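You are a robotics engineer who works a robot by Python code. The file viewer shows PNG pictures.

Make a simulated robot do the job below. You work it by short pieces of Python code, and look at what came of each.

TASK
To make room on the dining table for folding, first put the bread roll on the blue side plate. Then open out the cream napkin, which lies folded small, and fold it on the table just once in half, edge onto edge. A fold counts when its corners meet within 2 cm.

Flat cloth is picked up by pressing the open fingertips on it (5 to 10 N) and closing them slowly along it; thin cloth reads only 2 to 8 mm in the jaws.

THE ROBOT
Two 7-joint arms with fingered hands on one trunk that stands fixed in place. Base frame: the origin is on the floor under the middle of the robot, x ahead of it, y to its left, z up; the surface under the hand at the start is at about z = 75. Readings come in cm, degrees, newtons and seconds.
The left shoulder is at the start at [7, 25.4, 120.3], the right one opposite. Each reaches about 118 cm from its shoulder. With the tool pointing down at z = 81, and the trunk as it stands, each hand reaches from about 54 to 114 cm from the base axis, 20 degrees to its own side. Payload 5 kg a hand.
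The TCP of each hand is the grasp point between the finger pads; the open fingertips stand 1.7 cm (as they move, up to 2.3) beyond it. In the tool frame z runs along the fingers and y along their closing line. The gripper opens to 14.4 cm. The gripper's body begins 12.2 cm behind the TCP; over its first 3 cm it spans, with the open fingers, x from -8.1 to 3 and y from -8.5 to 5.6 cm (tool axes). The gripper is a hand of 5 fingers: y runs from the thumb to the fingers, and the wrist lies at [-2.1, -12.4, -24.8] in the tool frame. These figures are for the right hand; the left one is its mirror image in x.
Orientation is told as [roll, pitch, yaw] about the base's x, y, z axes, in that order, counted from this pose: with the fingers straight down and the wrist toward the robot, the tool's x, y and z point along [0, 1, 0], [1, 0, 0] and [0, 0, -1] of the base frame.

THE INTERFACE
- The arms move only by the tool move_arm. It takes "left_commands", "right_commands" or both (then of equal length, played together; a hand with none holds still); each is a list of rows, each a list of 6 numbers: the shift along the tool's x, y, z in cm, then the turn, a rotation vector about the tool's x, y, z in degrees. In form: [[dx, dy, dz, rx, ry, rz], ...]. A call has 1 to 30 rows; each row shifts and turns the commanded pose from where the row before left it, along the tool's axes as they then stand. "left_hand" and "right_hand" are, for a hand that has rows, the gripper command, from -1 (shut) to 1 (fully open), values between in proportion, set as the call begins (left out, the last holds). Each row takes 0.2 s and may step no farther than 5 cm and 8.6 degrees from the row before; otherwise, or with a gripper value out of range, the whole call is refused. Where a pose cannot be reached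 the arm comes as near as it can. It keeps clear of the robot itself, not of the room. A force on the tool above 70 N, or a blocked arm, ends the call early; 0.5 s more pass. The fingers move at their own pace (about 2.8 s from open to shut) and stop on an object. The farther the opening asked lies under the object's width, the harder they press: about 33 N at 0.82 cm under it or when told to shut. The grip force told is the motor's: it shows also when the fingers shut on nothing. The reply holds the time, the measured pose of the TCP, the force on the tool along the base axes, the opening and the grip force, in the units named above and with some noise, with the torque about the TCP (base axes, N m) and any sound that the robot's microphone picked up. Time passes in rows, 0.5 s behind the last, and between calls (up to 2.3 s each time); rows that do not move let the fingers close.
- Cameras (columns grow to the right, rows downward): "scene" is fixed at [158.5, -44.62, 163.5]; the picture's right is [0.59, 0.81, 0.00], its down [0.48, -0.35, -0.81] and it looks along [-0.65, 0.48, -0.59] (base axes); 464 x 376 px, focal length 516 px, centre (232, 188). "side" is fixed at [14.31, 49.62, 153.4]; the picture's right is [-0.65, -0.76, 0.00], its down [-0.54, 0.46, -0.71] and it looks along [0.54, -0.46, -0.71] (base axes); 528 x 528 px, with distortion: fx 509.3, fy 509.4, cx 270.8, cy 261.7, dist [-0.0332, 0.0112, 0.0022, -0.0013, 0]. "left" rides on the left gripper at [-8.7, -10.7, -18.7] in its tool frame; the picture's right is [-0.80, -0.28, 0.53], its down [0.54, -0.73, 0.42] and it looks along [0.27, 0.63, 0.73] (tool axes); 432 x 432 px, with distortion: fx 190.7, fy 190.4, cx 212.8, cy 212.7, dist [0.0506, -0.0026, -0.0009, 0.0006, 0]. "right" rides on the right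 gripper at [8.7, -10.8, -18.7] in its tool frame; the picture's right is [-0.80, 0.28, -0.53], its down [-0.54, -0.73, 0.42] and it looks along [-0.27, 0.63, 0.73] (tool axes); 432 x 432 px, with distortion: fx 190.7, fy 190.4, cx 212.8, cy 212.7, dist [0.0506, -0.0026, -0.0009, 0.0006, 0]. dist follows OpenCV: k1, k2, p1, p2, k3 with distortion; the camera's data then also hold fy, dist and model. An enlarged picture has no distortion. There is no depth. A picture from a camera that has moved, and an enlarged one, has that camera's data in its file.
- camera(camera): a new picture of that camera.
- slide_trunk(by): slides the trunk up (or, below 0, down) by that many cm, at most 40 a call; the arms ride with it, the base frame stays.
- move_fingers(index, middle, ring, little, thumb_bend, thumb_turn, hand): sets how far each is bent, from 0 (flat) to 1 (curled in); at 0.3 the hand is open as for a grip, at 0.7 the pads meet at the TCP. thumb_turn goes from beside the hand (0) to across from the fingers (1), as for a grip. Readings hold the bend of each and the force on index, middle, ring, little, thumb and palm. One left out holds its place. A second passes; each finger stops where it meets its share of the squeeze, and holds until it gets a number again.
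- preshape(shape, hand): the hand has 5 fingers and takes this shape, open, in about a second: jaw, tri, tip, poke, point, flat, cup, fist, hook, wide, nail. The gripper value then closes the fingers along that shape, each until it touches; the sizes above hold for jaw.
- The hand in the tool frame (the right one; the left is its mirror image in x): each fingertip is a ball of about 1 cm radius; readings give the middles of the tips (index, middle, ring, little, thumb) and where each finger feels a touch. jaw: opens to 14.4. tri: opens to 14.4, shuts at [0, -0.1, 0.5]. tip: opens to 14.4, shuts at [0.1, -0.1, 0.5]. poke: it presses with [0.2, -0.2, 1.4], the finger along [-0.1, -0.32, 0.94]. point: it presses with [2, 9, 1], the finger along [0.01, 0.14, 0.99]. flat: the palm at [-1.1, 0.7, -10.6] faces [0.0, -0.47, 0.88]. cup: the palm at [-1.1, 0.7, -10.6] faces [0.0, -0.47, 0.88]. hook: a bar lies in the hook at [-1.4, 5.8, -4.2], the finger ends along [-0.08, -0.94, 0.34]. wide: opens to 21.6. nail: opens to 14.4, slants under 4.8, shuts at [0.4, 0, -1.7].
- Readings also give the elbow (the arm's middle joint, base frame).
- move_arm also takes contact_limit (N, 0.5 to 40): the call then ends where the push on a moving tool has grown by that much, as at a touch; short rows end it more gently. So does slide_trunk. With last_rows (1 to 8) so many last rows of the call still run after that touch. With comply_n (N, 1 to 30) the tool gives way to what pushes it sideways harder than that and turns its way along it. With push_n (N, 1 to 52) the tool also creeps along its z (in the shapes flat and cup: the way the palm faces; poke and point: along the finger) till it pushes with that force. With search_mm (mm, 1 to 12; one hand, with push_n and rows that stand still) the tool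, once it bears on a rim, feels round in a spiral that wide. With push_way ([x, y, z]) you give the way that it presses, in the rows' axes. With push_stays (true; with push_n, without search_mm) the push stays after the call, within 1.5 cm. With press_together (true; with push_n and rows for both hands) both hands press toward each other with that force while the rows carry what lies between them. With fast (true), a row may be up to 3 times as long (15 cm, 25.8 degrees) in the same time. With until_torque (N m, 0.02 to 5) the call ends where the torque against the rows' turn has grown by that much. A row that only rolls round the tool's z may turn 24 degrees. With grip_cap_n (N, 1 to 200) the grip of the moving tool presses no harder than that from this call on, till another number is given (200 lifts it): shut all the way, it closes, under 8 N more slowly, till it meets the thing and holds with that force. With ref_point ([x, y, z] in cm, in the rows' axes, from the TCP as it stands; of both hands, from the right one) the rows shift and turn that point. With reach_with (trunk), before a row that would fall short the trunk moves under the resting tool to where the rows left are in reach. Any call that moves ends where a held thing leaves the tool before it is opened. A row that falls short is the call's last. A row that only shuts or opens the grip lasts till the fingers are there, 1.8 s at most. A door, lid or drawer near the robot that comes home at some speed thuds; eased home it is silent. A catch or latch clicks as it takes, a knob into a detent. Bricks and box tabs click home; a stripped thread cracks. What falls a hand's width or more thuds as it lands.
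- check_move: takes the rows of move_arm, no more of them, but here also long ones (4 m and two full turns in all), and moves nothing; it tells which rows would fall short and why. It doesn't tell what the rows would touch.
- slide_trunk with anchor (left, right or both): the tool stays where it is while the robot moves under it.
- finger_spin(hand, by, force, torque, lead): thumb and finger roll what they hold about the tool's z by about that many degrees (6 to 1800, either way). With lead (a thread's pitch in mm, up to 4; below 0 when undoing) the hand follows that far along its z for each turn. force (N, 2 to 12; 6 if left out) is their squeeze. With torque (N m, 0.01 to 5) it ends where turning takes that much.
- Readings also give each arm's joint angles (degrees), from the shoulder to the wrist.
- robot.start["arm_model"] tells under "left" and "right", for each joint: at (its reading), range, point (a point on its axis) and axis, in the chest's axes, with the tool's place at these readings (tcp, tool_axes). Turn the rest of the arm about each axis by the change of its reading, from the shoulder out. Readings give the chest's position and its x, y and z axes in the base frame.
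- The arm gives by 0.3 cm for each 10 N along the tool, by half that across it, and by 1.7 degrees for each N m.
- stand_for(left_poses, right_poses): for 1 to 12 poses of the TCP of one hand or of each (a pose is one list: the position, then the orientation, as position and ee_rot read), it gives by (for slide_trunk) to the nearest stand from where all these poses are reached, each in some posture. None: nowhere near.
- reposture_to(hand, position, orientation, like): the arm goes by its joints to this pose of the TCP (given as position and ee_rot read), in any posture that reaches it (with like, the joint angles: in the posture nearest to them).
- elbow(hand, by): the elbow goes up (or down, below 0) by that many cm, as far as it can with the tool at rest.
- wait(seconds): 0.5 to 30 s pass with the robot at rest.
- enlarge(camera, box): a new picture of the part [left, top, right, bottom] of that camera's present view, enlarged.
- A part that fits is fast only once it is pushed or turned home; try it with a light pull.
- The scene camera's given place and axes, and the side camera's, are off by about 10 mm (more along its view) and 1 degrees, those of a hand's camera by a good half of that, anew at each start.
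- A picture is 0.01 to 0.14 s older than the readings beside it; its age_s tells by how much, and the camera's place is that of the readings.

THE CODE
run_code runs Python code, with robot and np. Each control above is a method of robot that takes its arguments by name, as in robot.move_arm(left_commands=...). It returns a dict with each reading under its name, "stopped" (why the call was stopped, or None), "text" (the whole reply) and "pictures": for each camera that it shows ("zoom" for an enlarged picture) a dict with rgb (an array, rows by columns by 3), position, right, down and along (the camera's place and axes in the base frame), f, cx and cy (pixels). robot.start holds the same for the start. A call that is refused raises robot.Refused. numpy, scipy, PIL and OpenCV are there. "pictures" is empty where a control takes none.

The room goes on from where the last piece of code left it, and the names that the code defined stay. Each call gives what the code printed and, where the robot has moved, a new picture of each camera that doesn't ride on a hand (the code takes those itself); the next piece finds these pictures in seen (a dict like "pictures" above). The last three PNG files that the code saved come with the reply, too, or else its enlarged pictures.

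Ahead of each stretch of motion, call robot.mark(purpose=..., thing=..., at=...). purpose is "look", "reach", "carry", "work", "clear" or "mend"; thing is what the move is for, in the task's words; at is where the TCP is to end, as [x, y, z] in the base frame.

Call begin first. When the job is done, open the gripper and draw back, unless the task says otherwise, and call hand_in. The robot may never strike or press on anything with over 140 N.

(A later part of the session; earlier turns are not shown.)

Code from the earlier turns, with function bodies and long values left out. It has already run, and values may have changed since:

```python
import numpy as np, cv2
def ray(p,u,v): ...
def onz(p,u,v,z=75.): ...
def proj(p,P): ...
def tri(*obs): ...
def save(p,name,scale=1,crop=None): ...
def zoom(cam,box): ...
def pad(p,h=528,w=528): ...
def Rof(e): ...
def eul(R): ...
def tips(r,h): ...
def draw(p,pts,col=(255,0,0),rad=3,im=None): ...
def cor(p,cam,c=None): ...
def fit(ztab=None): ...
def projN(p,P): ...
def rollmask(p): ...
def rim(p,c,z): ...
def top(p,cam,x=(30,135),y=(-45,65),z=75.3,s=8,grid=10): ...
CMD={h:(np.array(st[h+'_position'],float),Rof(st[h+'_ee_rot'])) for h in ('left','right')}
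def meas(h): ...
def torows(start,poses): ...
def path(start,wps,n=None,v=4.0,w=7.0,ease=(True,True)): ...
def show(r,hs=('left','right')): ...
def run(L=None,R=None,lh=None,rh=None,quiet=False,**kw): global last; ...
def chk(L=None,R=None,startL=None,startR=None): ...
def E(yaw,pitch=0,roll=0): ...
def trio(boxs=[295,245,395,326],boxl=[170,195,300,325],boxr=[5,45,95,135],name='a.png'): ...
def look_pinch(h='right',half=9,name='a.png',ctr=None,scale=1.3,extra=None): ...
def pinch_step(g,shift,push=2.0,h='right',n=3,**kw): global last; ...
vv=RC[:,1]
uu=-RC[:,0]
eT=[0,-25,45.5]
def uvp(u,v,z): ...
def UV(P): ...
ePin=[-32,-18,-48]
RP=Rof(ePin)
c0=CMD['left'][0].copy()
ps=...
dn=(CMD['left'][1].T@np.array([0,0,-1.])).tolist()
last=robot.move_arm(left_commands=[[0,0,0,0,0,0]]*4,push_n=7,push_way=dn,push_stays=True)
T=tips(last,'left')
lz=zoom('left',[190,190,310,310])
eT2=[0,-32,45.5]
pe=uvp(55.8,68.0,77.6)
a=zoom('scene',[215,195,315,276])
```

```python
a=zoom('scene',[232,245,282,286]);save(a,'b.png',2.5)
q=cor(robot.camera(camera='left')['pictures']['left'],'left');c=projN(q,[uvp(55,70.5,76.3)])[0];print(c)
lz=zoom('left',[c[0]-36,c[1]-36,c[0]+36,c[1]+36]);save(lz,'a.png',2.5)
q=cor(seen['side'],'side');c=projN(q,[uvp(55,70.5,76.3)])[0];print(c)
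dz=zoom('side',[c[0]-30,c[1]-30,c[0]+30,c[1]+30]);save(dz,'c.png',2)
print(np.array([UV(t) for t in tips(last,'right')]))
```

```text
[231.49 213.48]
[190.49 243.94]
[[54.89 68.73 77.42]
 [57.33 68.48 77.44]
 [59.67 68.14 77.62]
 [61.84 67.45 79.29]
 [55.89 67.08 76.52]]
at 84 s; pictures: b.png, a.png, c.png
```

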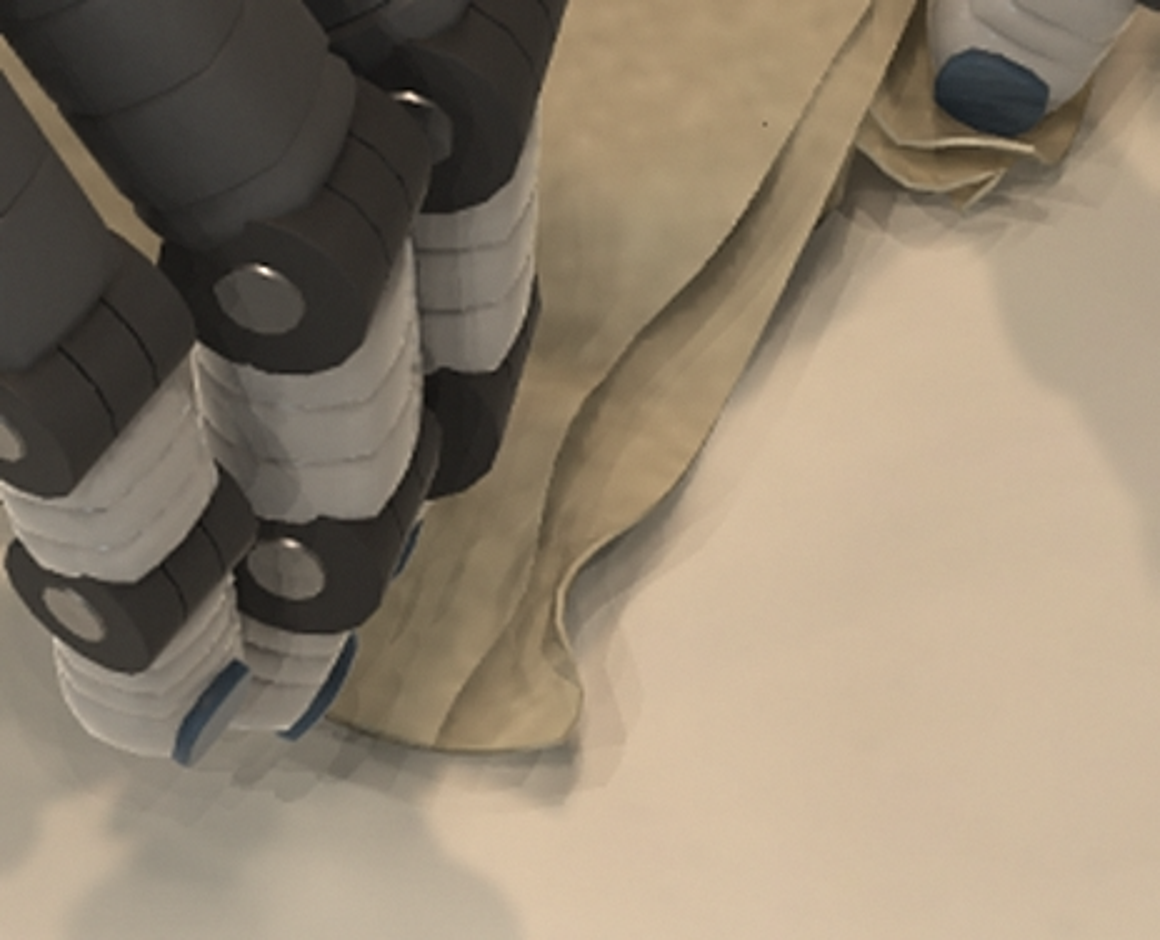

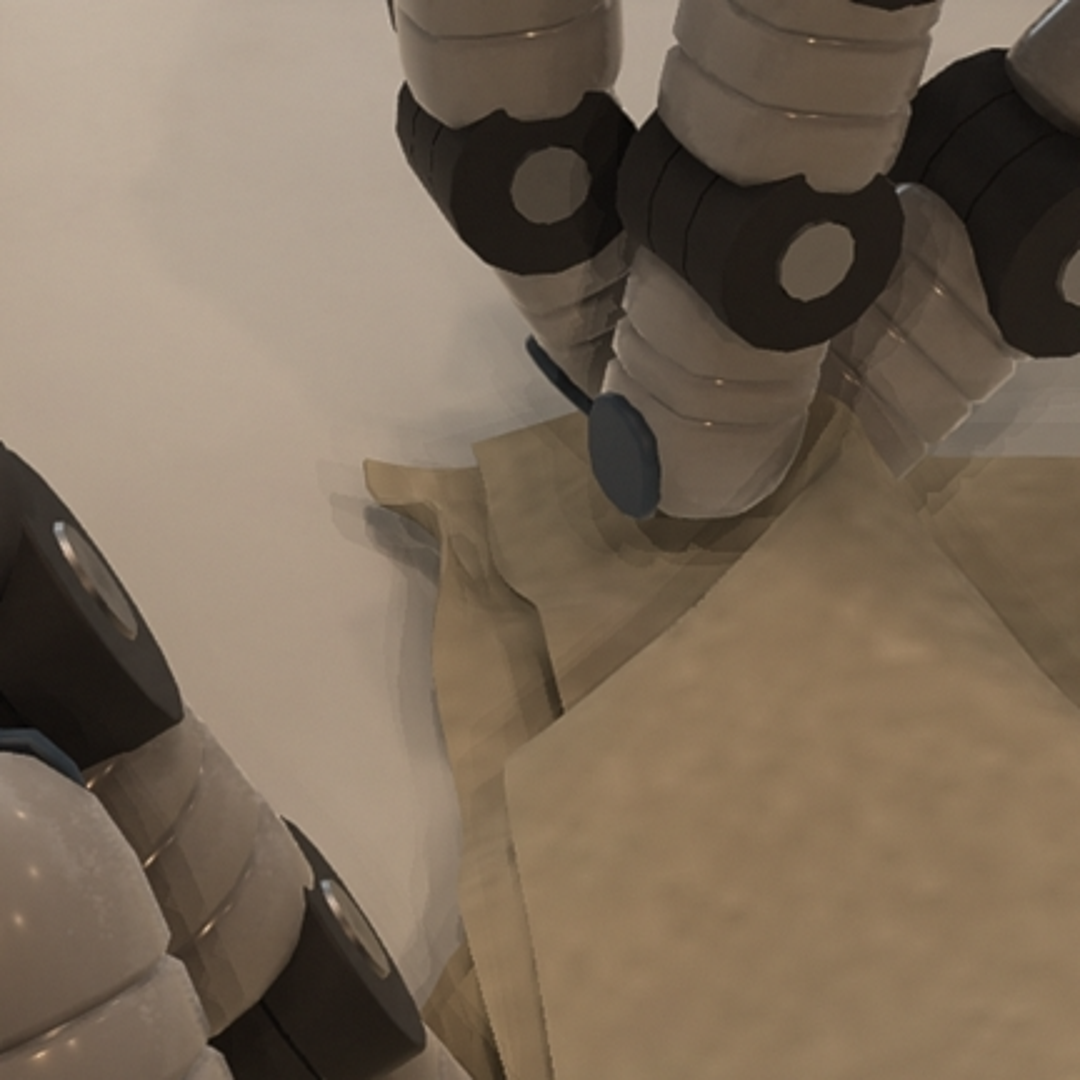

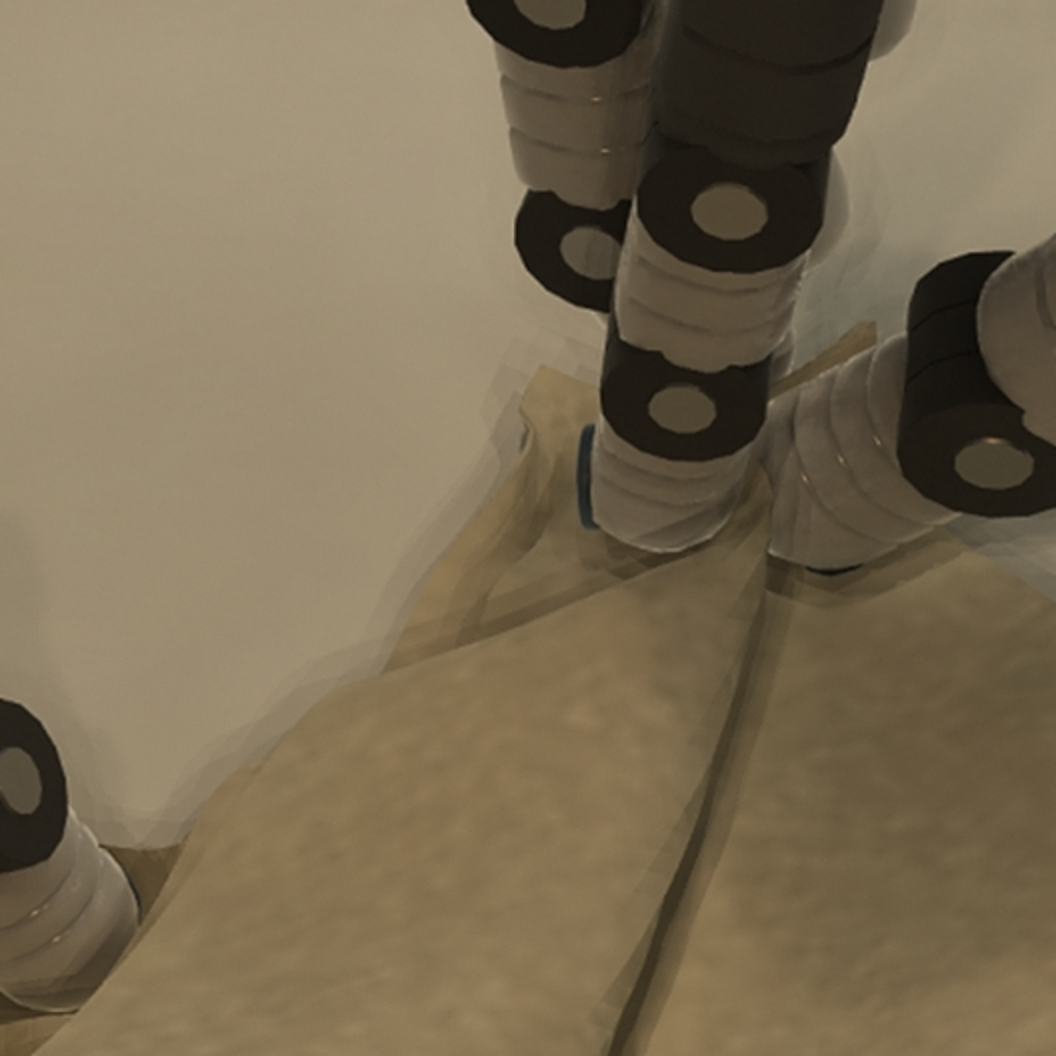

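```python
def curve3d(pa,ca,pb,cb,sa_=2.5,sb_=2.5):
    cb=np.array(cb,float)/sb_;t=np.linspace(0,len(cb)-1,300);D=np.c_[np.interp(t,range(len(cb)),cb[:,0]),np.interp(t,range(len(cb)),cb[:,1])]
    out=[]
    for q in ca:
        best=min((tri((pa,q[0]/sa_,q[1]/sa_),(pb,*d)) for d in D[::3]),key=lambda r:r[1][0]);out.append(np.r_[UV(best[0]),best[1][0]])
    return np.array(out)
sa=cor(a,'scene');la=cor(lz,'left')
print(curve3d(sa,[(563,746),(580,700),(560,610),(590,555),(640,520),(680,480),(712,430),(750,355)],la,[(365,460),(378,500),(435,505),(443,570),(433,660),(445,740),(458,810),(462,900),(480,1000)]))
print(curve3d(sa,[(437,745),(465,680),(520,605),(538,545),(552,465),(580,405),(635,335),(700,270)],la,[(472,443),(488,520),(500,575),(533,603),(548,650),(562,715),(505,765),(512,850),(540,1000)]))
```

```text
[[58.22 71.2  75.25  0.  ]
 [57.81 71.32 75.52  0.01]
 [56.93 71.01 75.88  0.02]
 [56.34 71.22 76.13  0.  ]
 [56.18 71.71 76.55  0.  ]
 [54.58 71.97 75.62  0.  ]
 [53.72 72.21 75.55  0.  ]
 [52.7  72.49 75.71  0.  ]]
[[58.6  69.96 75.45  0.02]
 [58.02 70.17 75.82  0.02]
 [56.64 70.54 75.61  0.  ]
 [56.38 70.68 76.24  0.  ]
 [56.07 70.81 77.07  0.04]
 [55.51 71.01 77.43  0.03]
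 [54.12 71.4  77.17  0.  ]
 [52.1  71.88 76.27  0.  ]]
at 84 s; pictures: none, as the robot has not moved
```

```python
CMD['left']=meas('left');ft0=np.array([-0.33,0.08,0.51]);RP=Rof(ePin)
def tcp_for(u,v,z,R=None): return uvp(u,v,z)-(RP if R is None else R)@ft0
robot.mark(purpose='reach',thing='cream napkin',at=list(map(float,tcp_for(57.6,70.95,76.1))))
wp=[(tcp_for(48.3,75.8,78.2),ePin),(tcp_for(53,75,79.3),ePin),(tcp_for(57.3,72.6,78.6),ePin),(tcp_for(57.6,71.6,77.7),ePin)]
chk(L=wp)
out=run(L=path(CMD['left'],wp,v=2.2))
T=tips(last,'left');print(UV(T[0]),last['left_fingertips'][0])
a=zoom('scene',[232,245,282,286]);save(draw(cor(a,'scene'),[T[0],uvp(57.6,70.95,75.1)]),'b.png',2.5)
lz=zoom('left',[175,215,265,305]);save(draw(cor(lz,'left'),[T[0],uvp(57.6,70.95,75.1)]),'a.png',2.5)
```

```text
every row is in reach
left fingertips at the last pose, as now bent (base frame): [[91.2, 10.9, 77.3], [93.5, 15.8, 82.1], [95.1, 17.8, 81.7], [96.5, 19.2, 81.4], [91.8, 14.4, 82.4]]
t 86.6 stopped None
  left [91.5, 11.32, 77.44] [-31.9, -17.9, -48.0] F [0.1, -0.5, 0.0] open 0.0 grip 0.0 ff [0.0, 0.0, 0.0, 0.0, 0.0, 0.1]
  > left joints allow a turn about the tool's z of: [0.0, -140.0]
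[57.45 71.64 77.41] [-0.43, 0.14, 0.36]
at 87 s; pictures: scene, side, b.png, a.png
```

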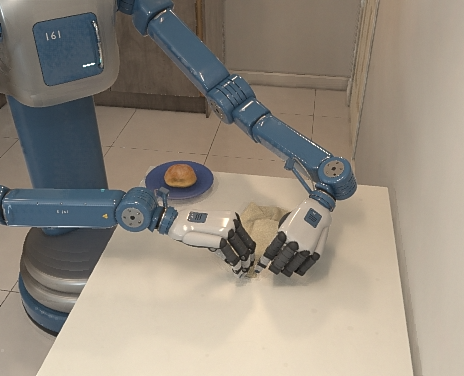

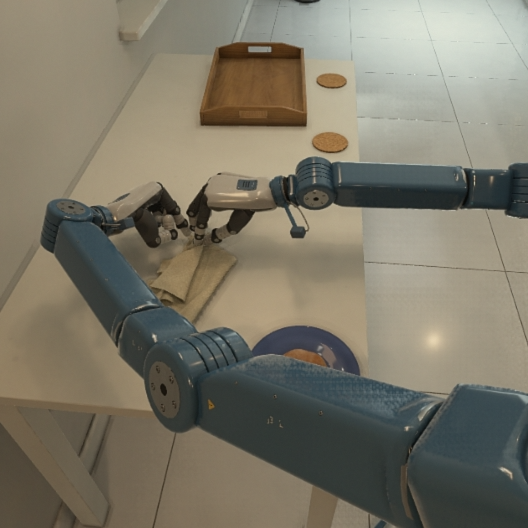

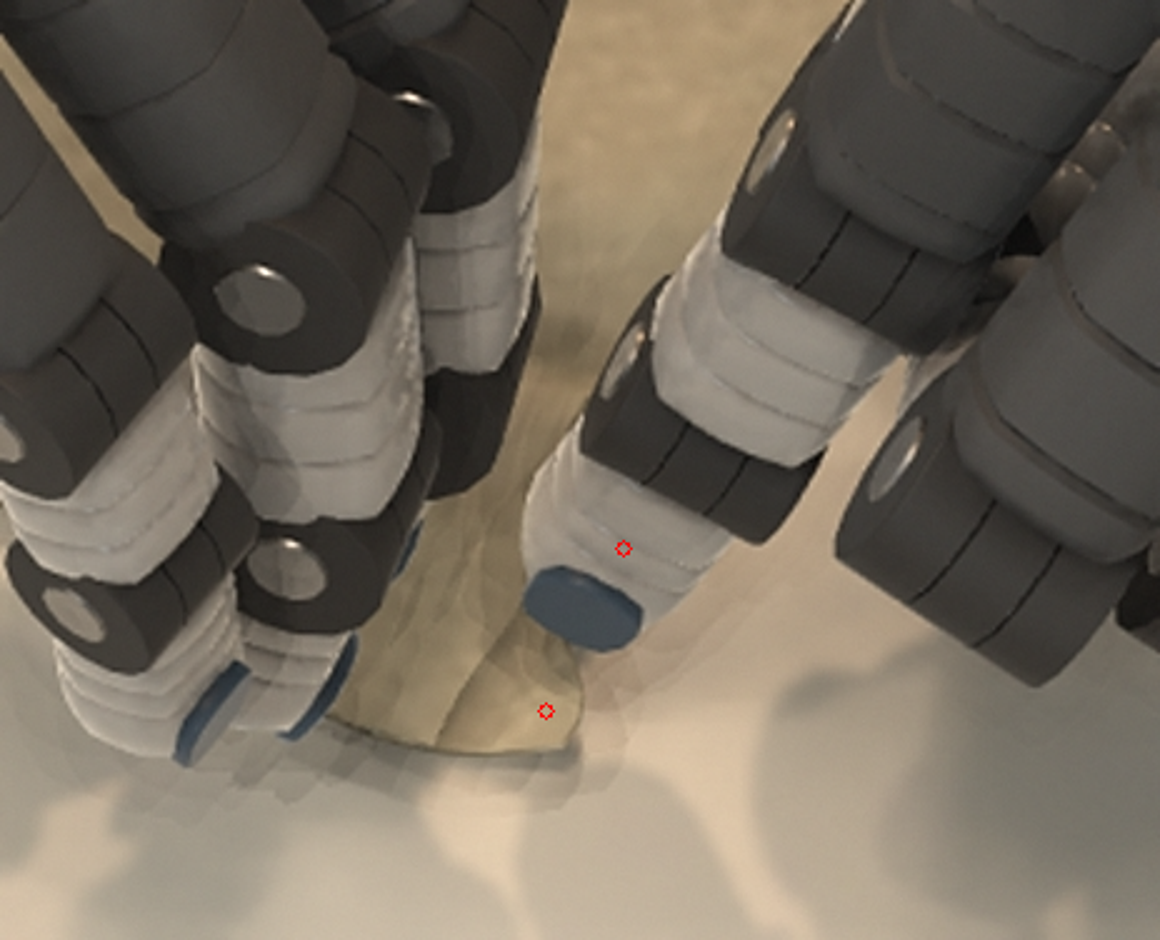

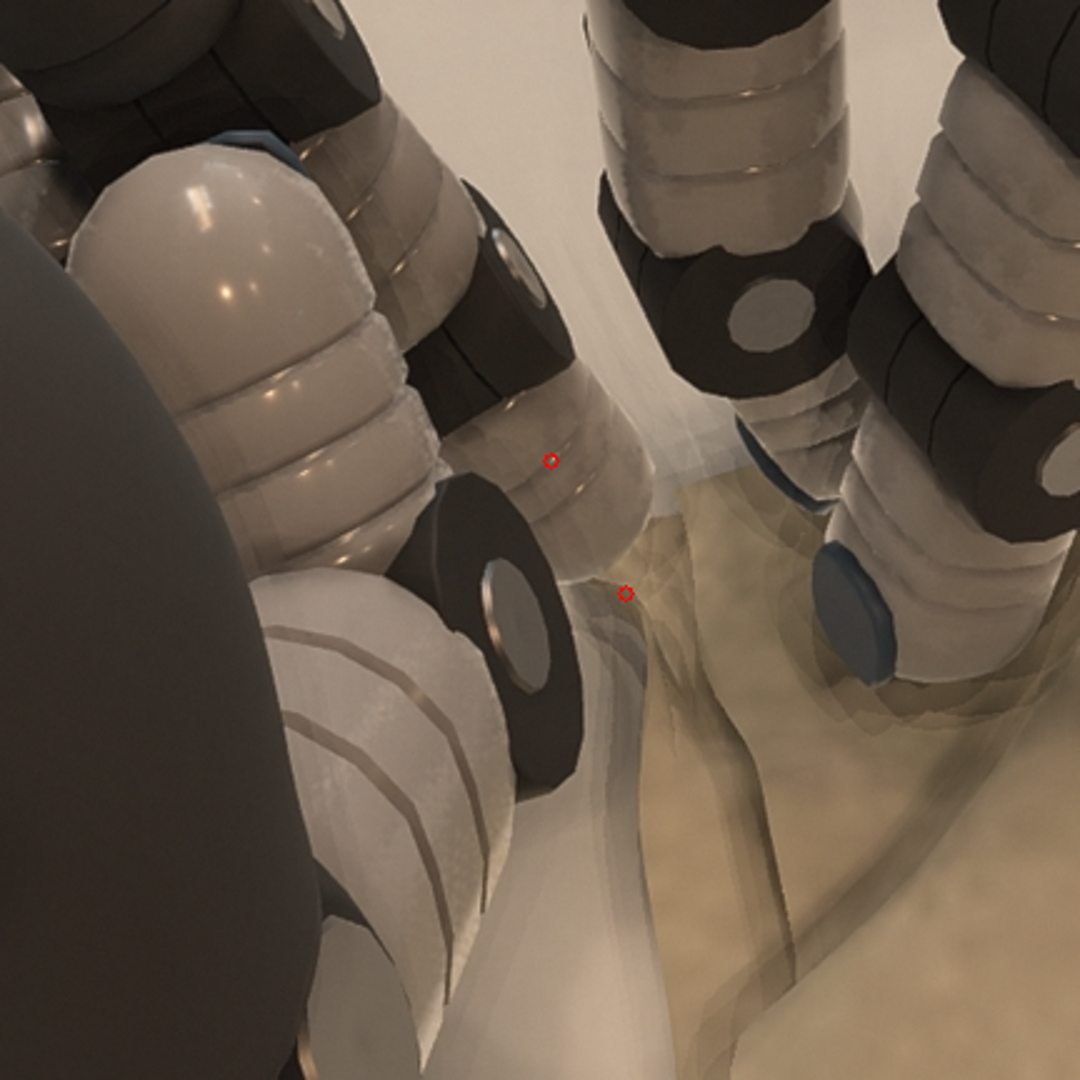

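```python
robot.mark(purpose='work',thing='cream napkin',at=list(map(float,CMD['left'][0]-0.68*vv-[0,0,1.4])))
c0=CMD['left'][0].copy()
ps=[(c0-dv*vv+du*uu-[0,0,dz],RP) for dv,du,dz in ((.3,.08,.05),(.55,.15,.2),(.66,.15,.5),(.68,.15,.8),(.68,.15,1.05),(.68,.15,1.25),(.68,.15,1.45),(.68,.15,1.65),(.68,.15,1.85),(.68,.15,2.05))]
out=run(L=ps,contact_limit=5)
T=tips(last,'left');print(UV(T[0]),last['left_fingertips'][0],last['right_ft_force'])
a=zoom('scene',[232,245,282,286]);save(draw(cor(a,'scene'),[T[0]]),'b.png',2.5)
lz=zoom('left',[175,215,265,305]);save(draw(cor(lz,'left'),[T[0]]),'a.png',2.5)
```

```text
t 88.8 stopped stopped in row 9 (left hand): the force on the tool changed by as much as was asked; the commanded pose now lies on the row's line, as far along as the tool got
  left [91.21, 10.7, 76.32] [-31.9, -17.8, -48.0] F [-0.3, -0.7, 1.9] open 0.0 grip 0.0 ff [0.4, 0.1, 0.0, 0.1, 0.0, 0.1]
  > left joints allow a turn about the tool's z of: [0.0, -140.0]
  > stopped in row 9 (left hand): the force on the tool changed by as much as was asked; the commanded pose now lies on the row's line, as far along as the tool got
[57.44 71.14 76.18] [-0.31, -0.13, 0.32] [-0.8, 0.2, -0.3]
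at 89 s; pictures: scene, side, b.png, a.png
```

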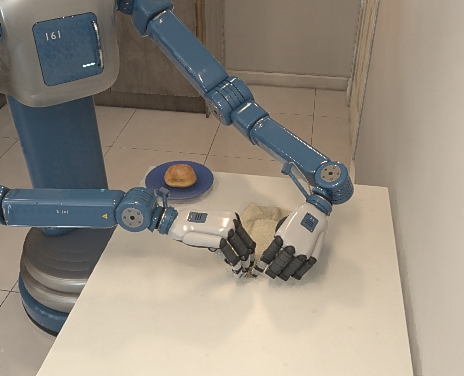

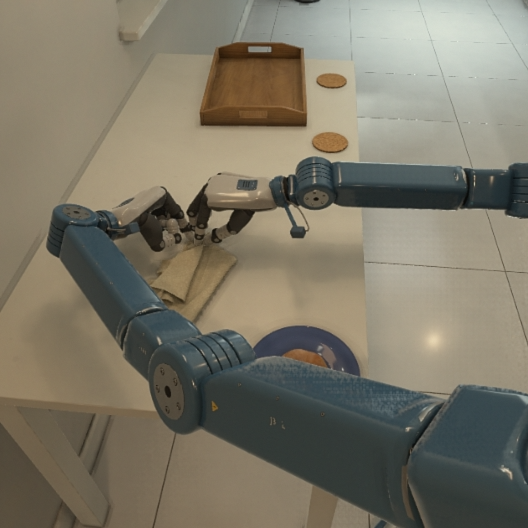

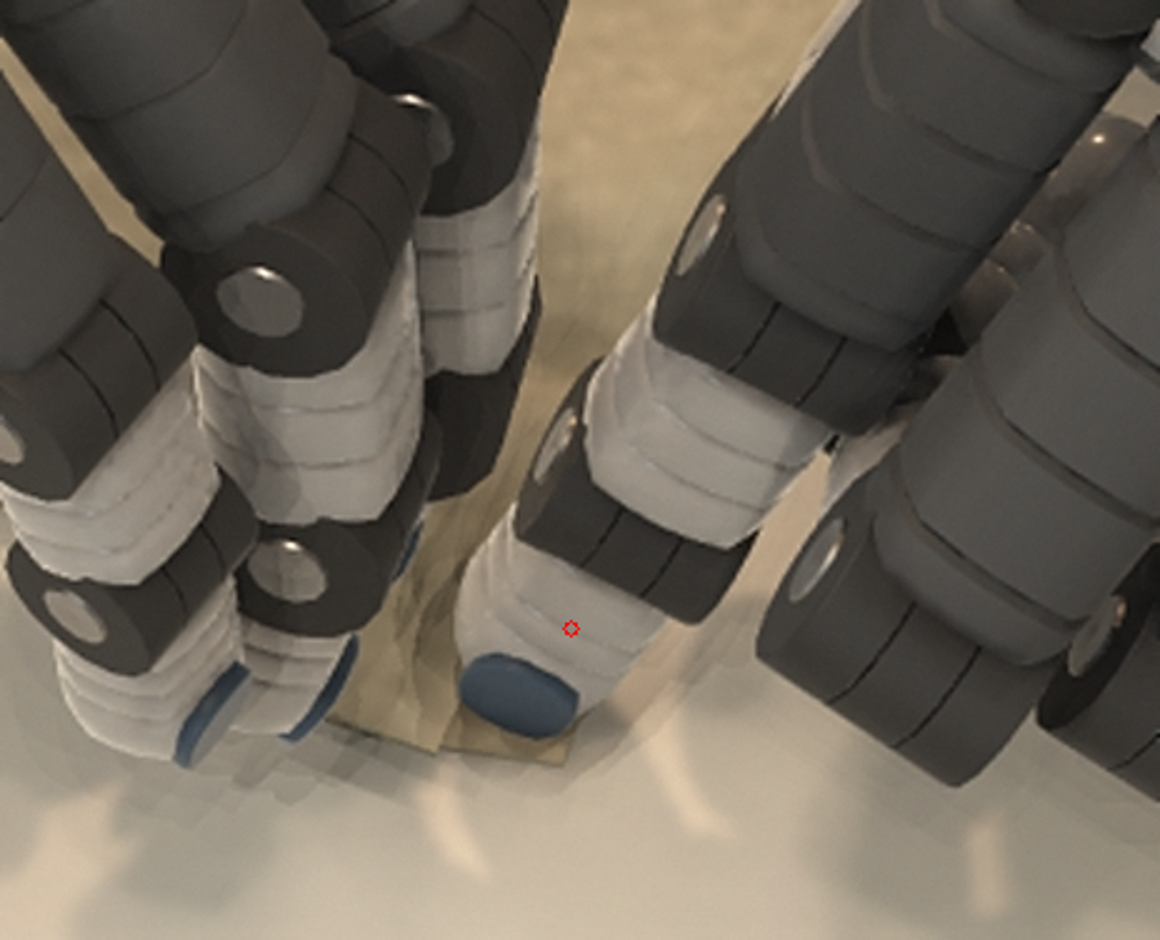

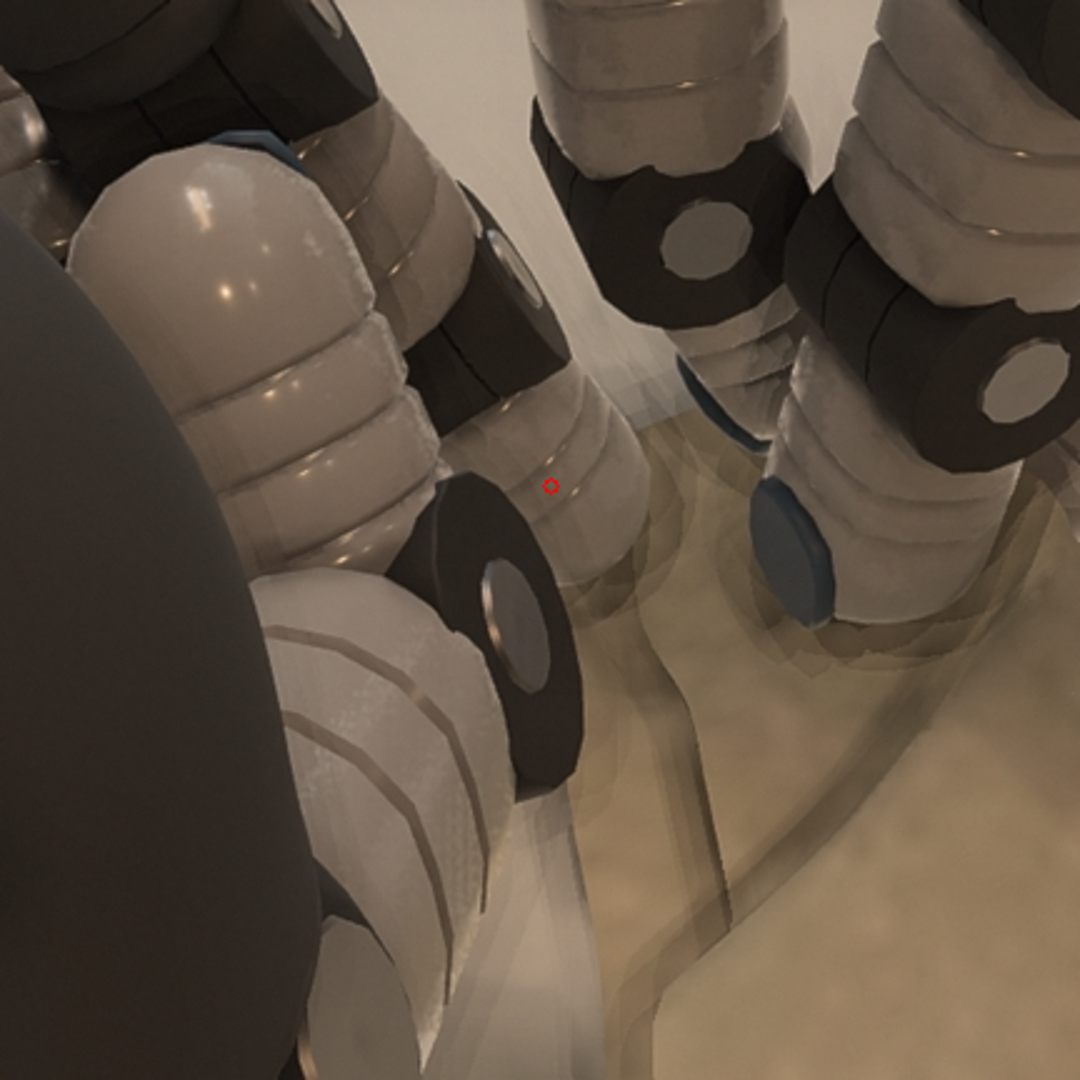

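```python
dn=(CMD['left'][1].T@np.array([0,0,-1.])).tolist()
last=robot.move_arm(left_commands=[[0,0,0,0,0,0]]*4,push_n=7,push_way=dn,push_stays=True);show(last,['left']);CMD['left']=meas('left')
T=tips(last,'left');print(UV(T[0]))
p0=CMD['right'][0].copy()
robot.mark(purpose='work',thing='cream napkin',at=list(map(float,p0-3*vv-0.8*uu+[0,0,2.0])))
run(R=[CMD['right']]*1+path(CMD['right'],[(p0-3*vv-0.8*uu+[0,0,2.0],eT2)],n=10),grip_cap_n=2.0)
show(last,['left'])
a=zoom('scene',[212,235,272,284]);save(a,'b.png',2.5)
lz=zoom('left',[190,190,310,310]);save(lz,'a.png',2.5)
```

```text
t 92.3 stopped None
  left [91.22, 10.73, 76.3] [-32.0, -18.1, -48.1] F [-3.0, 0.5, 8.2] open 0.0 grip 0.1 ff [7.7, 0.1, 0.0, 0.1, 0.0, 0.0]
  > left joints allow a turn about the tool's z of: [0.0, -140.0]
[57.62 71.09 76.14]
t 95.7 stopped None
  right [84.82, 7.82, 79.52] [0.5, -32.2, 45.3] F [0.6, 0.1, -0.6] open 0.0 grip 1.9 ff [0.0, 0.1, 0.0, 0.1, 0.0, 0.1]
  > right joints allow a turn about the tool's z of: [80.0, -10.0]
t 95.7 stopped None
  left [91.29, 10.64, 76.32] [-32.0, -18.1, -48.0] F [1.4, -0.8, 5.6] open 0.0 grip 0.1 ff [6.2, 0.1, 0.1, 0.0, 0.1, 0.0]
  > right joints allow a turn about the tool's z of: [80.0, -10.0]
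at 96 s; pictures: scene, side, b.png, a.png
```

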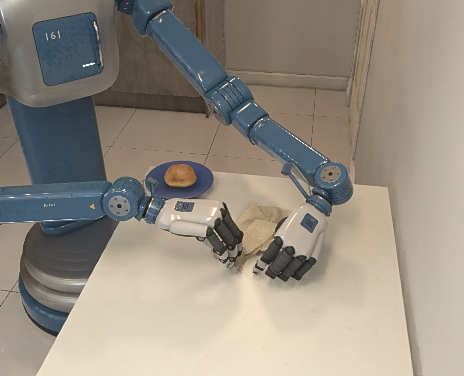

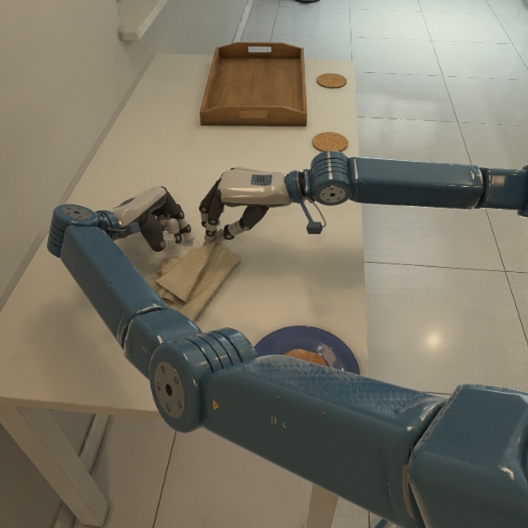

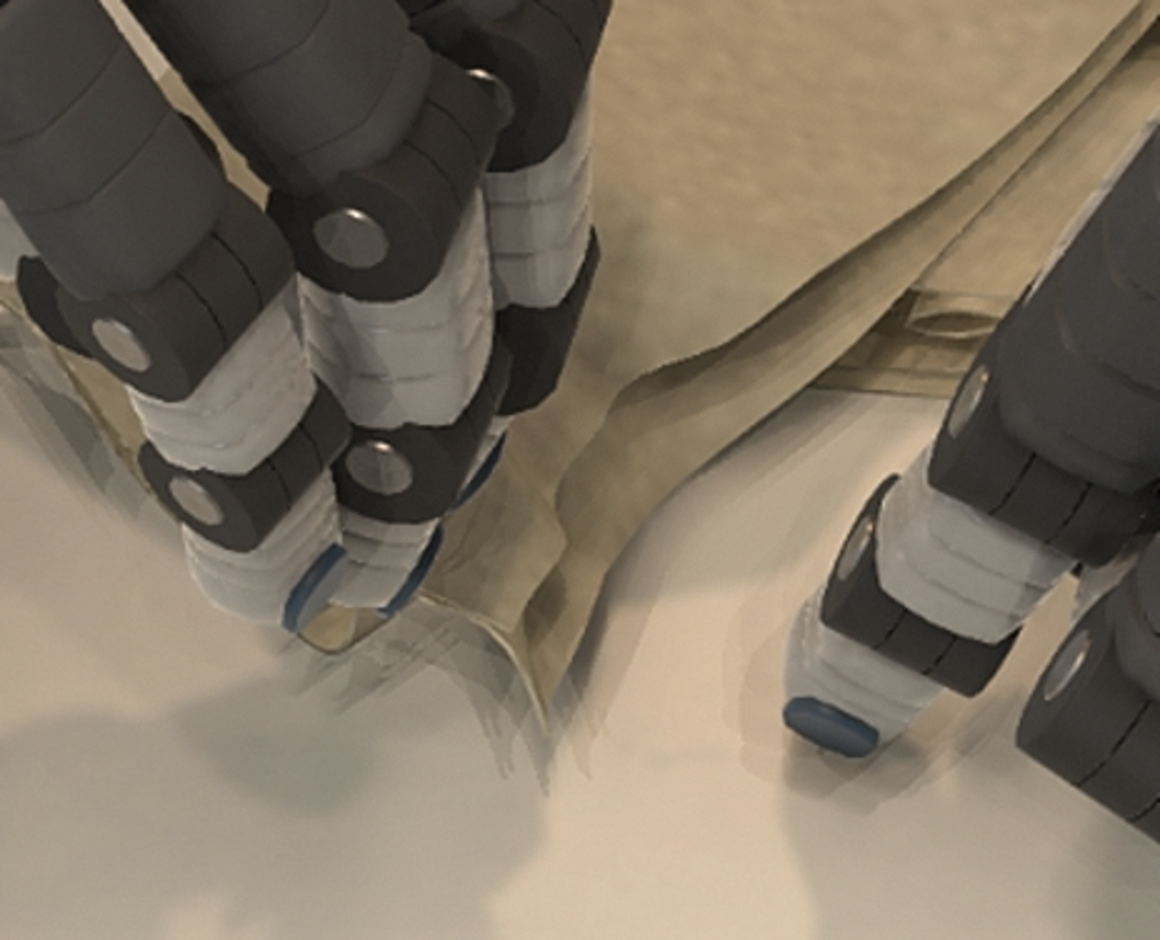

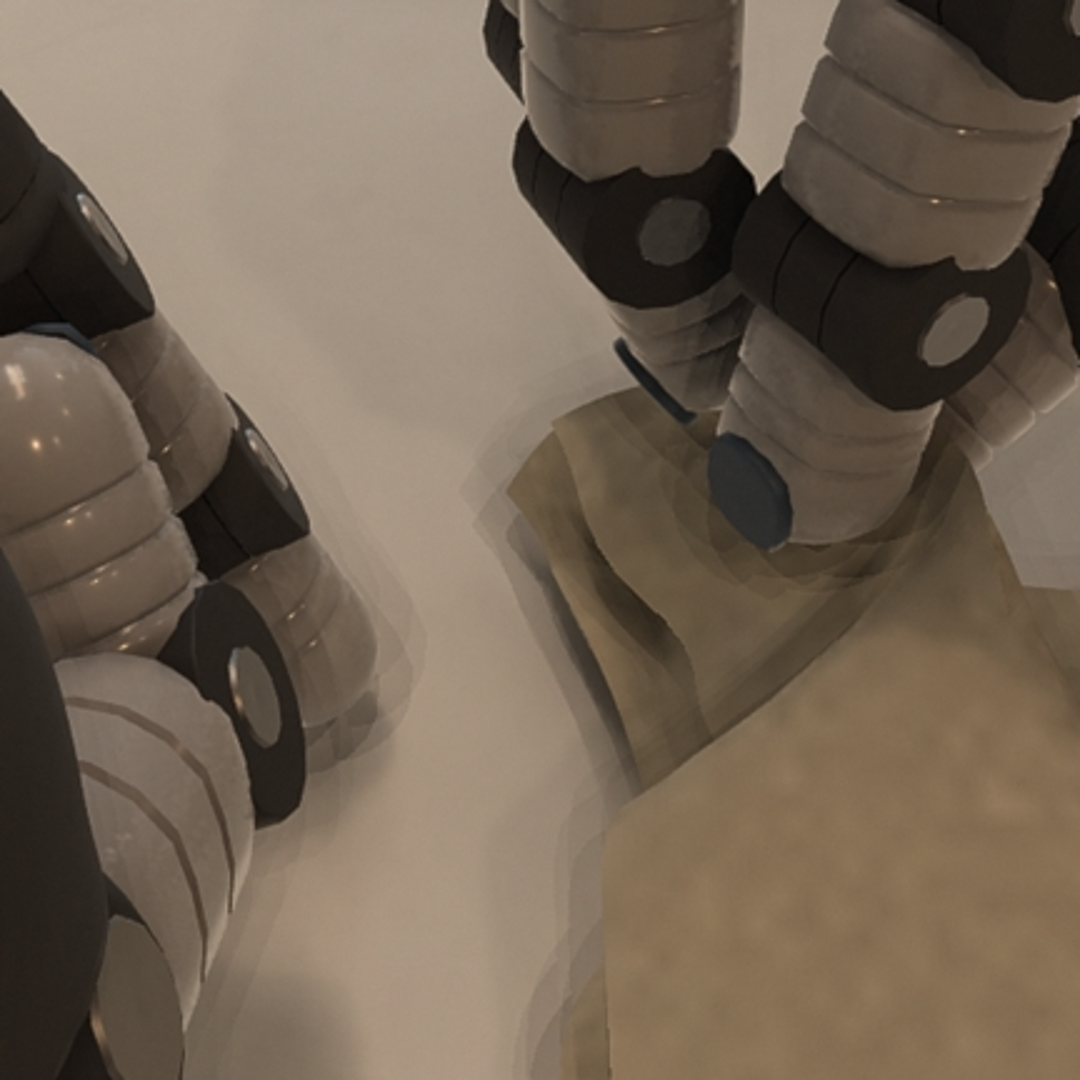

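```python
CMD['left']=meas('left')
robot.mark(purpose='mend',thing='cream napkin',at=list(map(float,tcp_for(56.5,66.6,76.1))))
p0=CMD['right'][0].copy();pe=np.r_[(p0-1.0*vv)[:2],77.45]
Rp=path(CMD['right'],[(pe,eT2)],n=6)
Lp=path(CMD['left'],[(tcp_for(57.4,71.0,77.7),ePin),(tcp_for(56.4,68.6,78.3),ePin)],n=7)
run(L=Lp,R=Rp)
T=tips(last,'left');print(UV(T[0]),UV(meas('right')[0]))
a=zoom('scene',[215,243,265,284]);save(draw(cor(a,'scene'),[T[0]]),'b.png',2.5)
lz=zoom('left',[190,215,280,305]);save(draw(cor(lz,'left'),[T[0]]),'a.png',2.5)
```

```text
t 98.2 stopped None
  left [88.45, 9.8, 77.95] [-32.0, -17.8, -48.0] F [-0.1, 0.0, 0.5] open 0.0 grip 0.0 ff [0.0, 0.1, 0.0, 0.0, 0.0, 0.0]
  right [84.14, 7.02, 77.52] [0.5, -32.3, 45.3] F [-0.3, 0.5, 3.1] open 0.0 grip 2.2 ff [0.1, 0.0, 0.0, 0.1, 0.0, 0.1]
  > left joints allow a turn about the tool's z of: [20.0, -150.0]
  > right joints allow a turn about the tool's z of: [70.0, -10.0]
[56.34 68.5  77.78] [55.09 63.98 77.52]
at 99 s; pictures: scene, side, b.png, a.png
```

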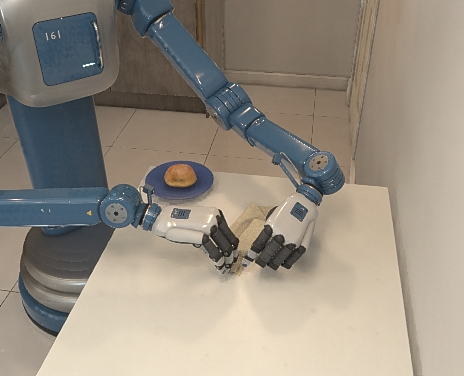

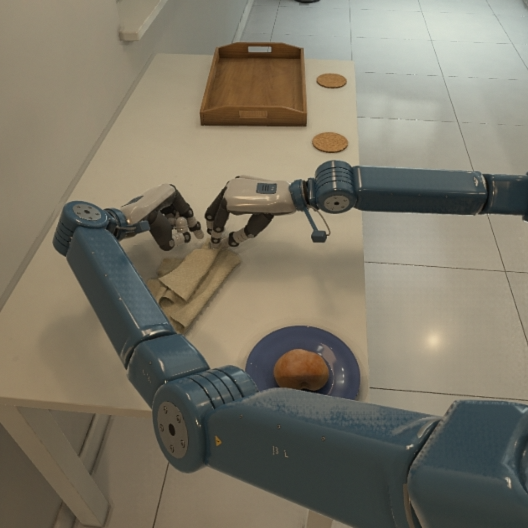

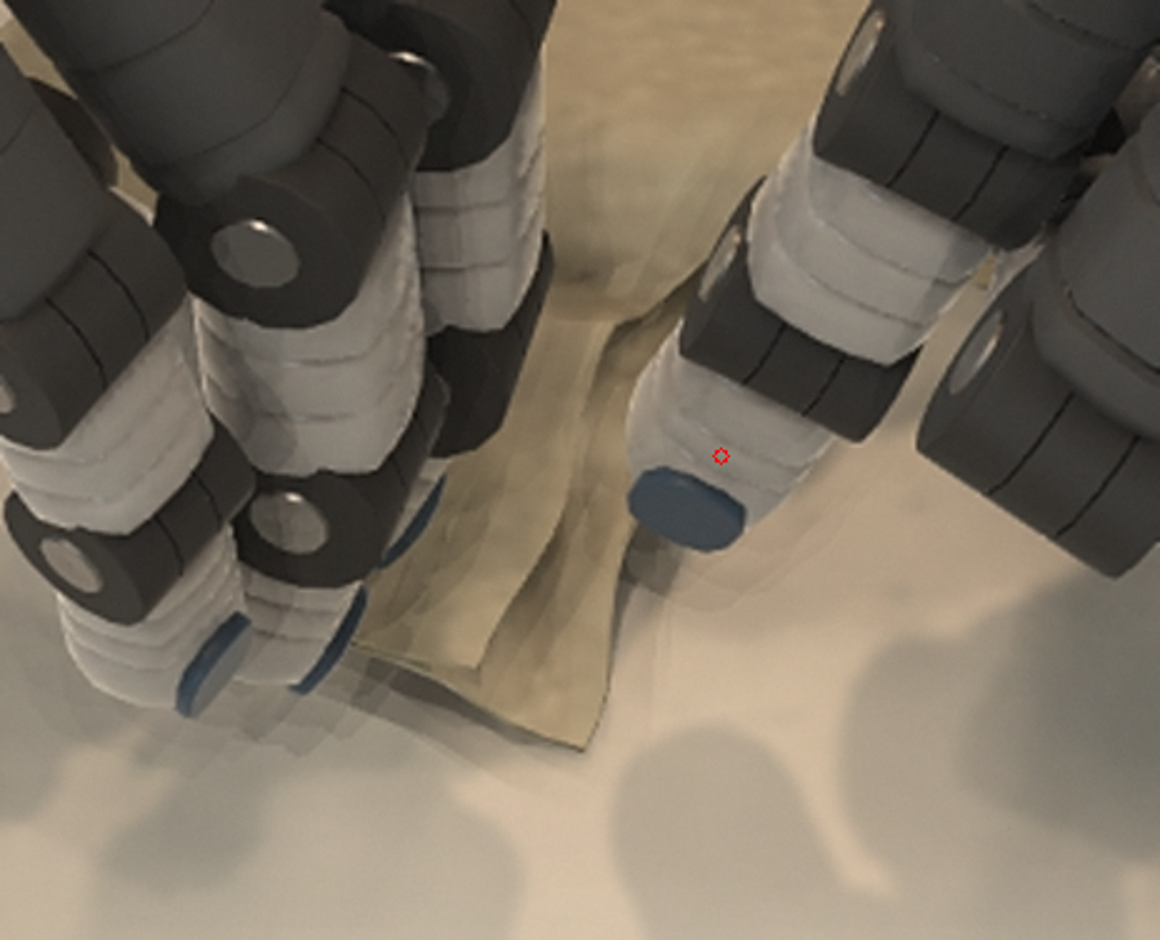

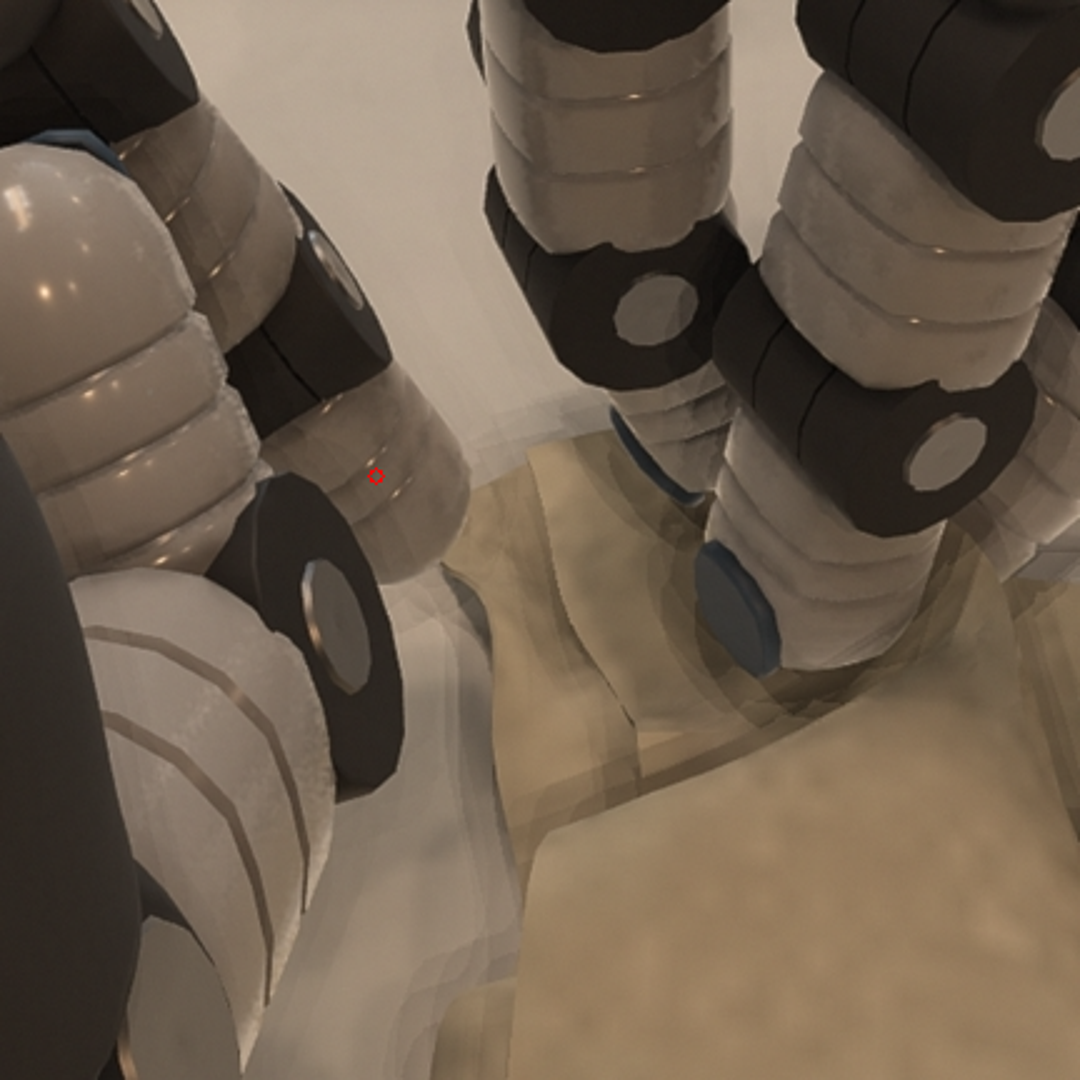

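```python
sa=cor(a,'scene');la=cor(lz,'left')
L2c=UV(onz(sa,585/2.5,750/2.5,75.15));print('L2c',L2c,'edge',UV(onz(sa,608/2.5,680/2.5,75.4)),UV(onz(sa,616/2.5,590/2.5,75.5)))
X,e=tri((sa,478/2.5,668/2.5),(la,527/2.5,450/2.5));print('L1c',UV(X),e, UV(onz(sa,520/2.5,590/2.5,X[2])))
tu,tv=L2c[0]-0.95,L2c[1]-0.68
cur=UV(T[0]);du,dv=tu-cur[0],tv-cur[1];print(tu,tv,du,dv)
robot.mark(purpose='work',thing='cream napkin',at=list(map(float,tcp_for(tu,tv,76.15))))
c0=CMD['left'][0].copy()
ps=[(c0+f*(dv*vv+du*uu)-[0,0,dz],RP) for f,dz in ((.3,.05),(.65,.2),(.9,.5),(1,.85),(1,1.15),(1,1.4),(1,1.6),(1,1.8),(1,2.0),(1,2.2),(1,2.4))]
out=run(L=ps,contact_limit=5)
T=tips(last,'left');print(UV(T[0]),last['left_fingertips'][0],last['right_ft_force'])
a=zoom('scene',[215,243,265,284]);save(draw(cor(a,'scene'),[T[0]]),'b.png',2.5)
lz=zoom('left',[190,215,280,305]);save(draw(cor(lz,'left'),[T[0]]),'a.png',2.5)
```

```text
L2c [58.12 67.38 75.15] edge [57.34 67.51 75.4 ] [56.14 67.41 75.5 ]
L1c [57.87 66.28 75.87] [0.05, 0.05] [56.67 66.48 75.87]
57.174150373839645 66.70458140903584 0.8350753266957724 -1.7986131314420817
t 101.6 stopped stopped in row 11 (left hand): the force on the tool changed by as much as was asked; the commanded pose now lies on the row's line, as far along as the tool got
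  left [87.74, 8.13, 76.18] [-31.9, -17.8, -48.0] F [0.0, 0.5, 2.2] open 0.0 grip 0.1 ff [2.1, 0.0, 0.0, 0.0, 0.0, 0.0]
  > left joints allow a turn about the tool's z of: [20.0, -150.0]
  > stopped in row 11 (left hand): the force on the tool changed by as much as was asked; the commanded pose now lies on the row's line, as far along as the tool got
[56.97 66.89 76.03] [-0.25, 0.06, 0.36] [0.0, 1.3, 2.0]
at 102 s; pictures: scene, side, b.png, a.png
```

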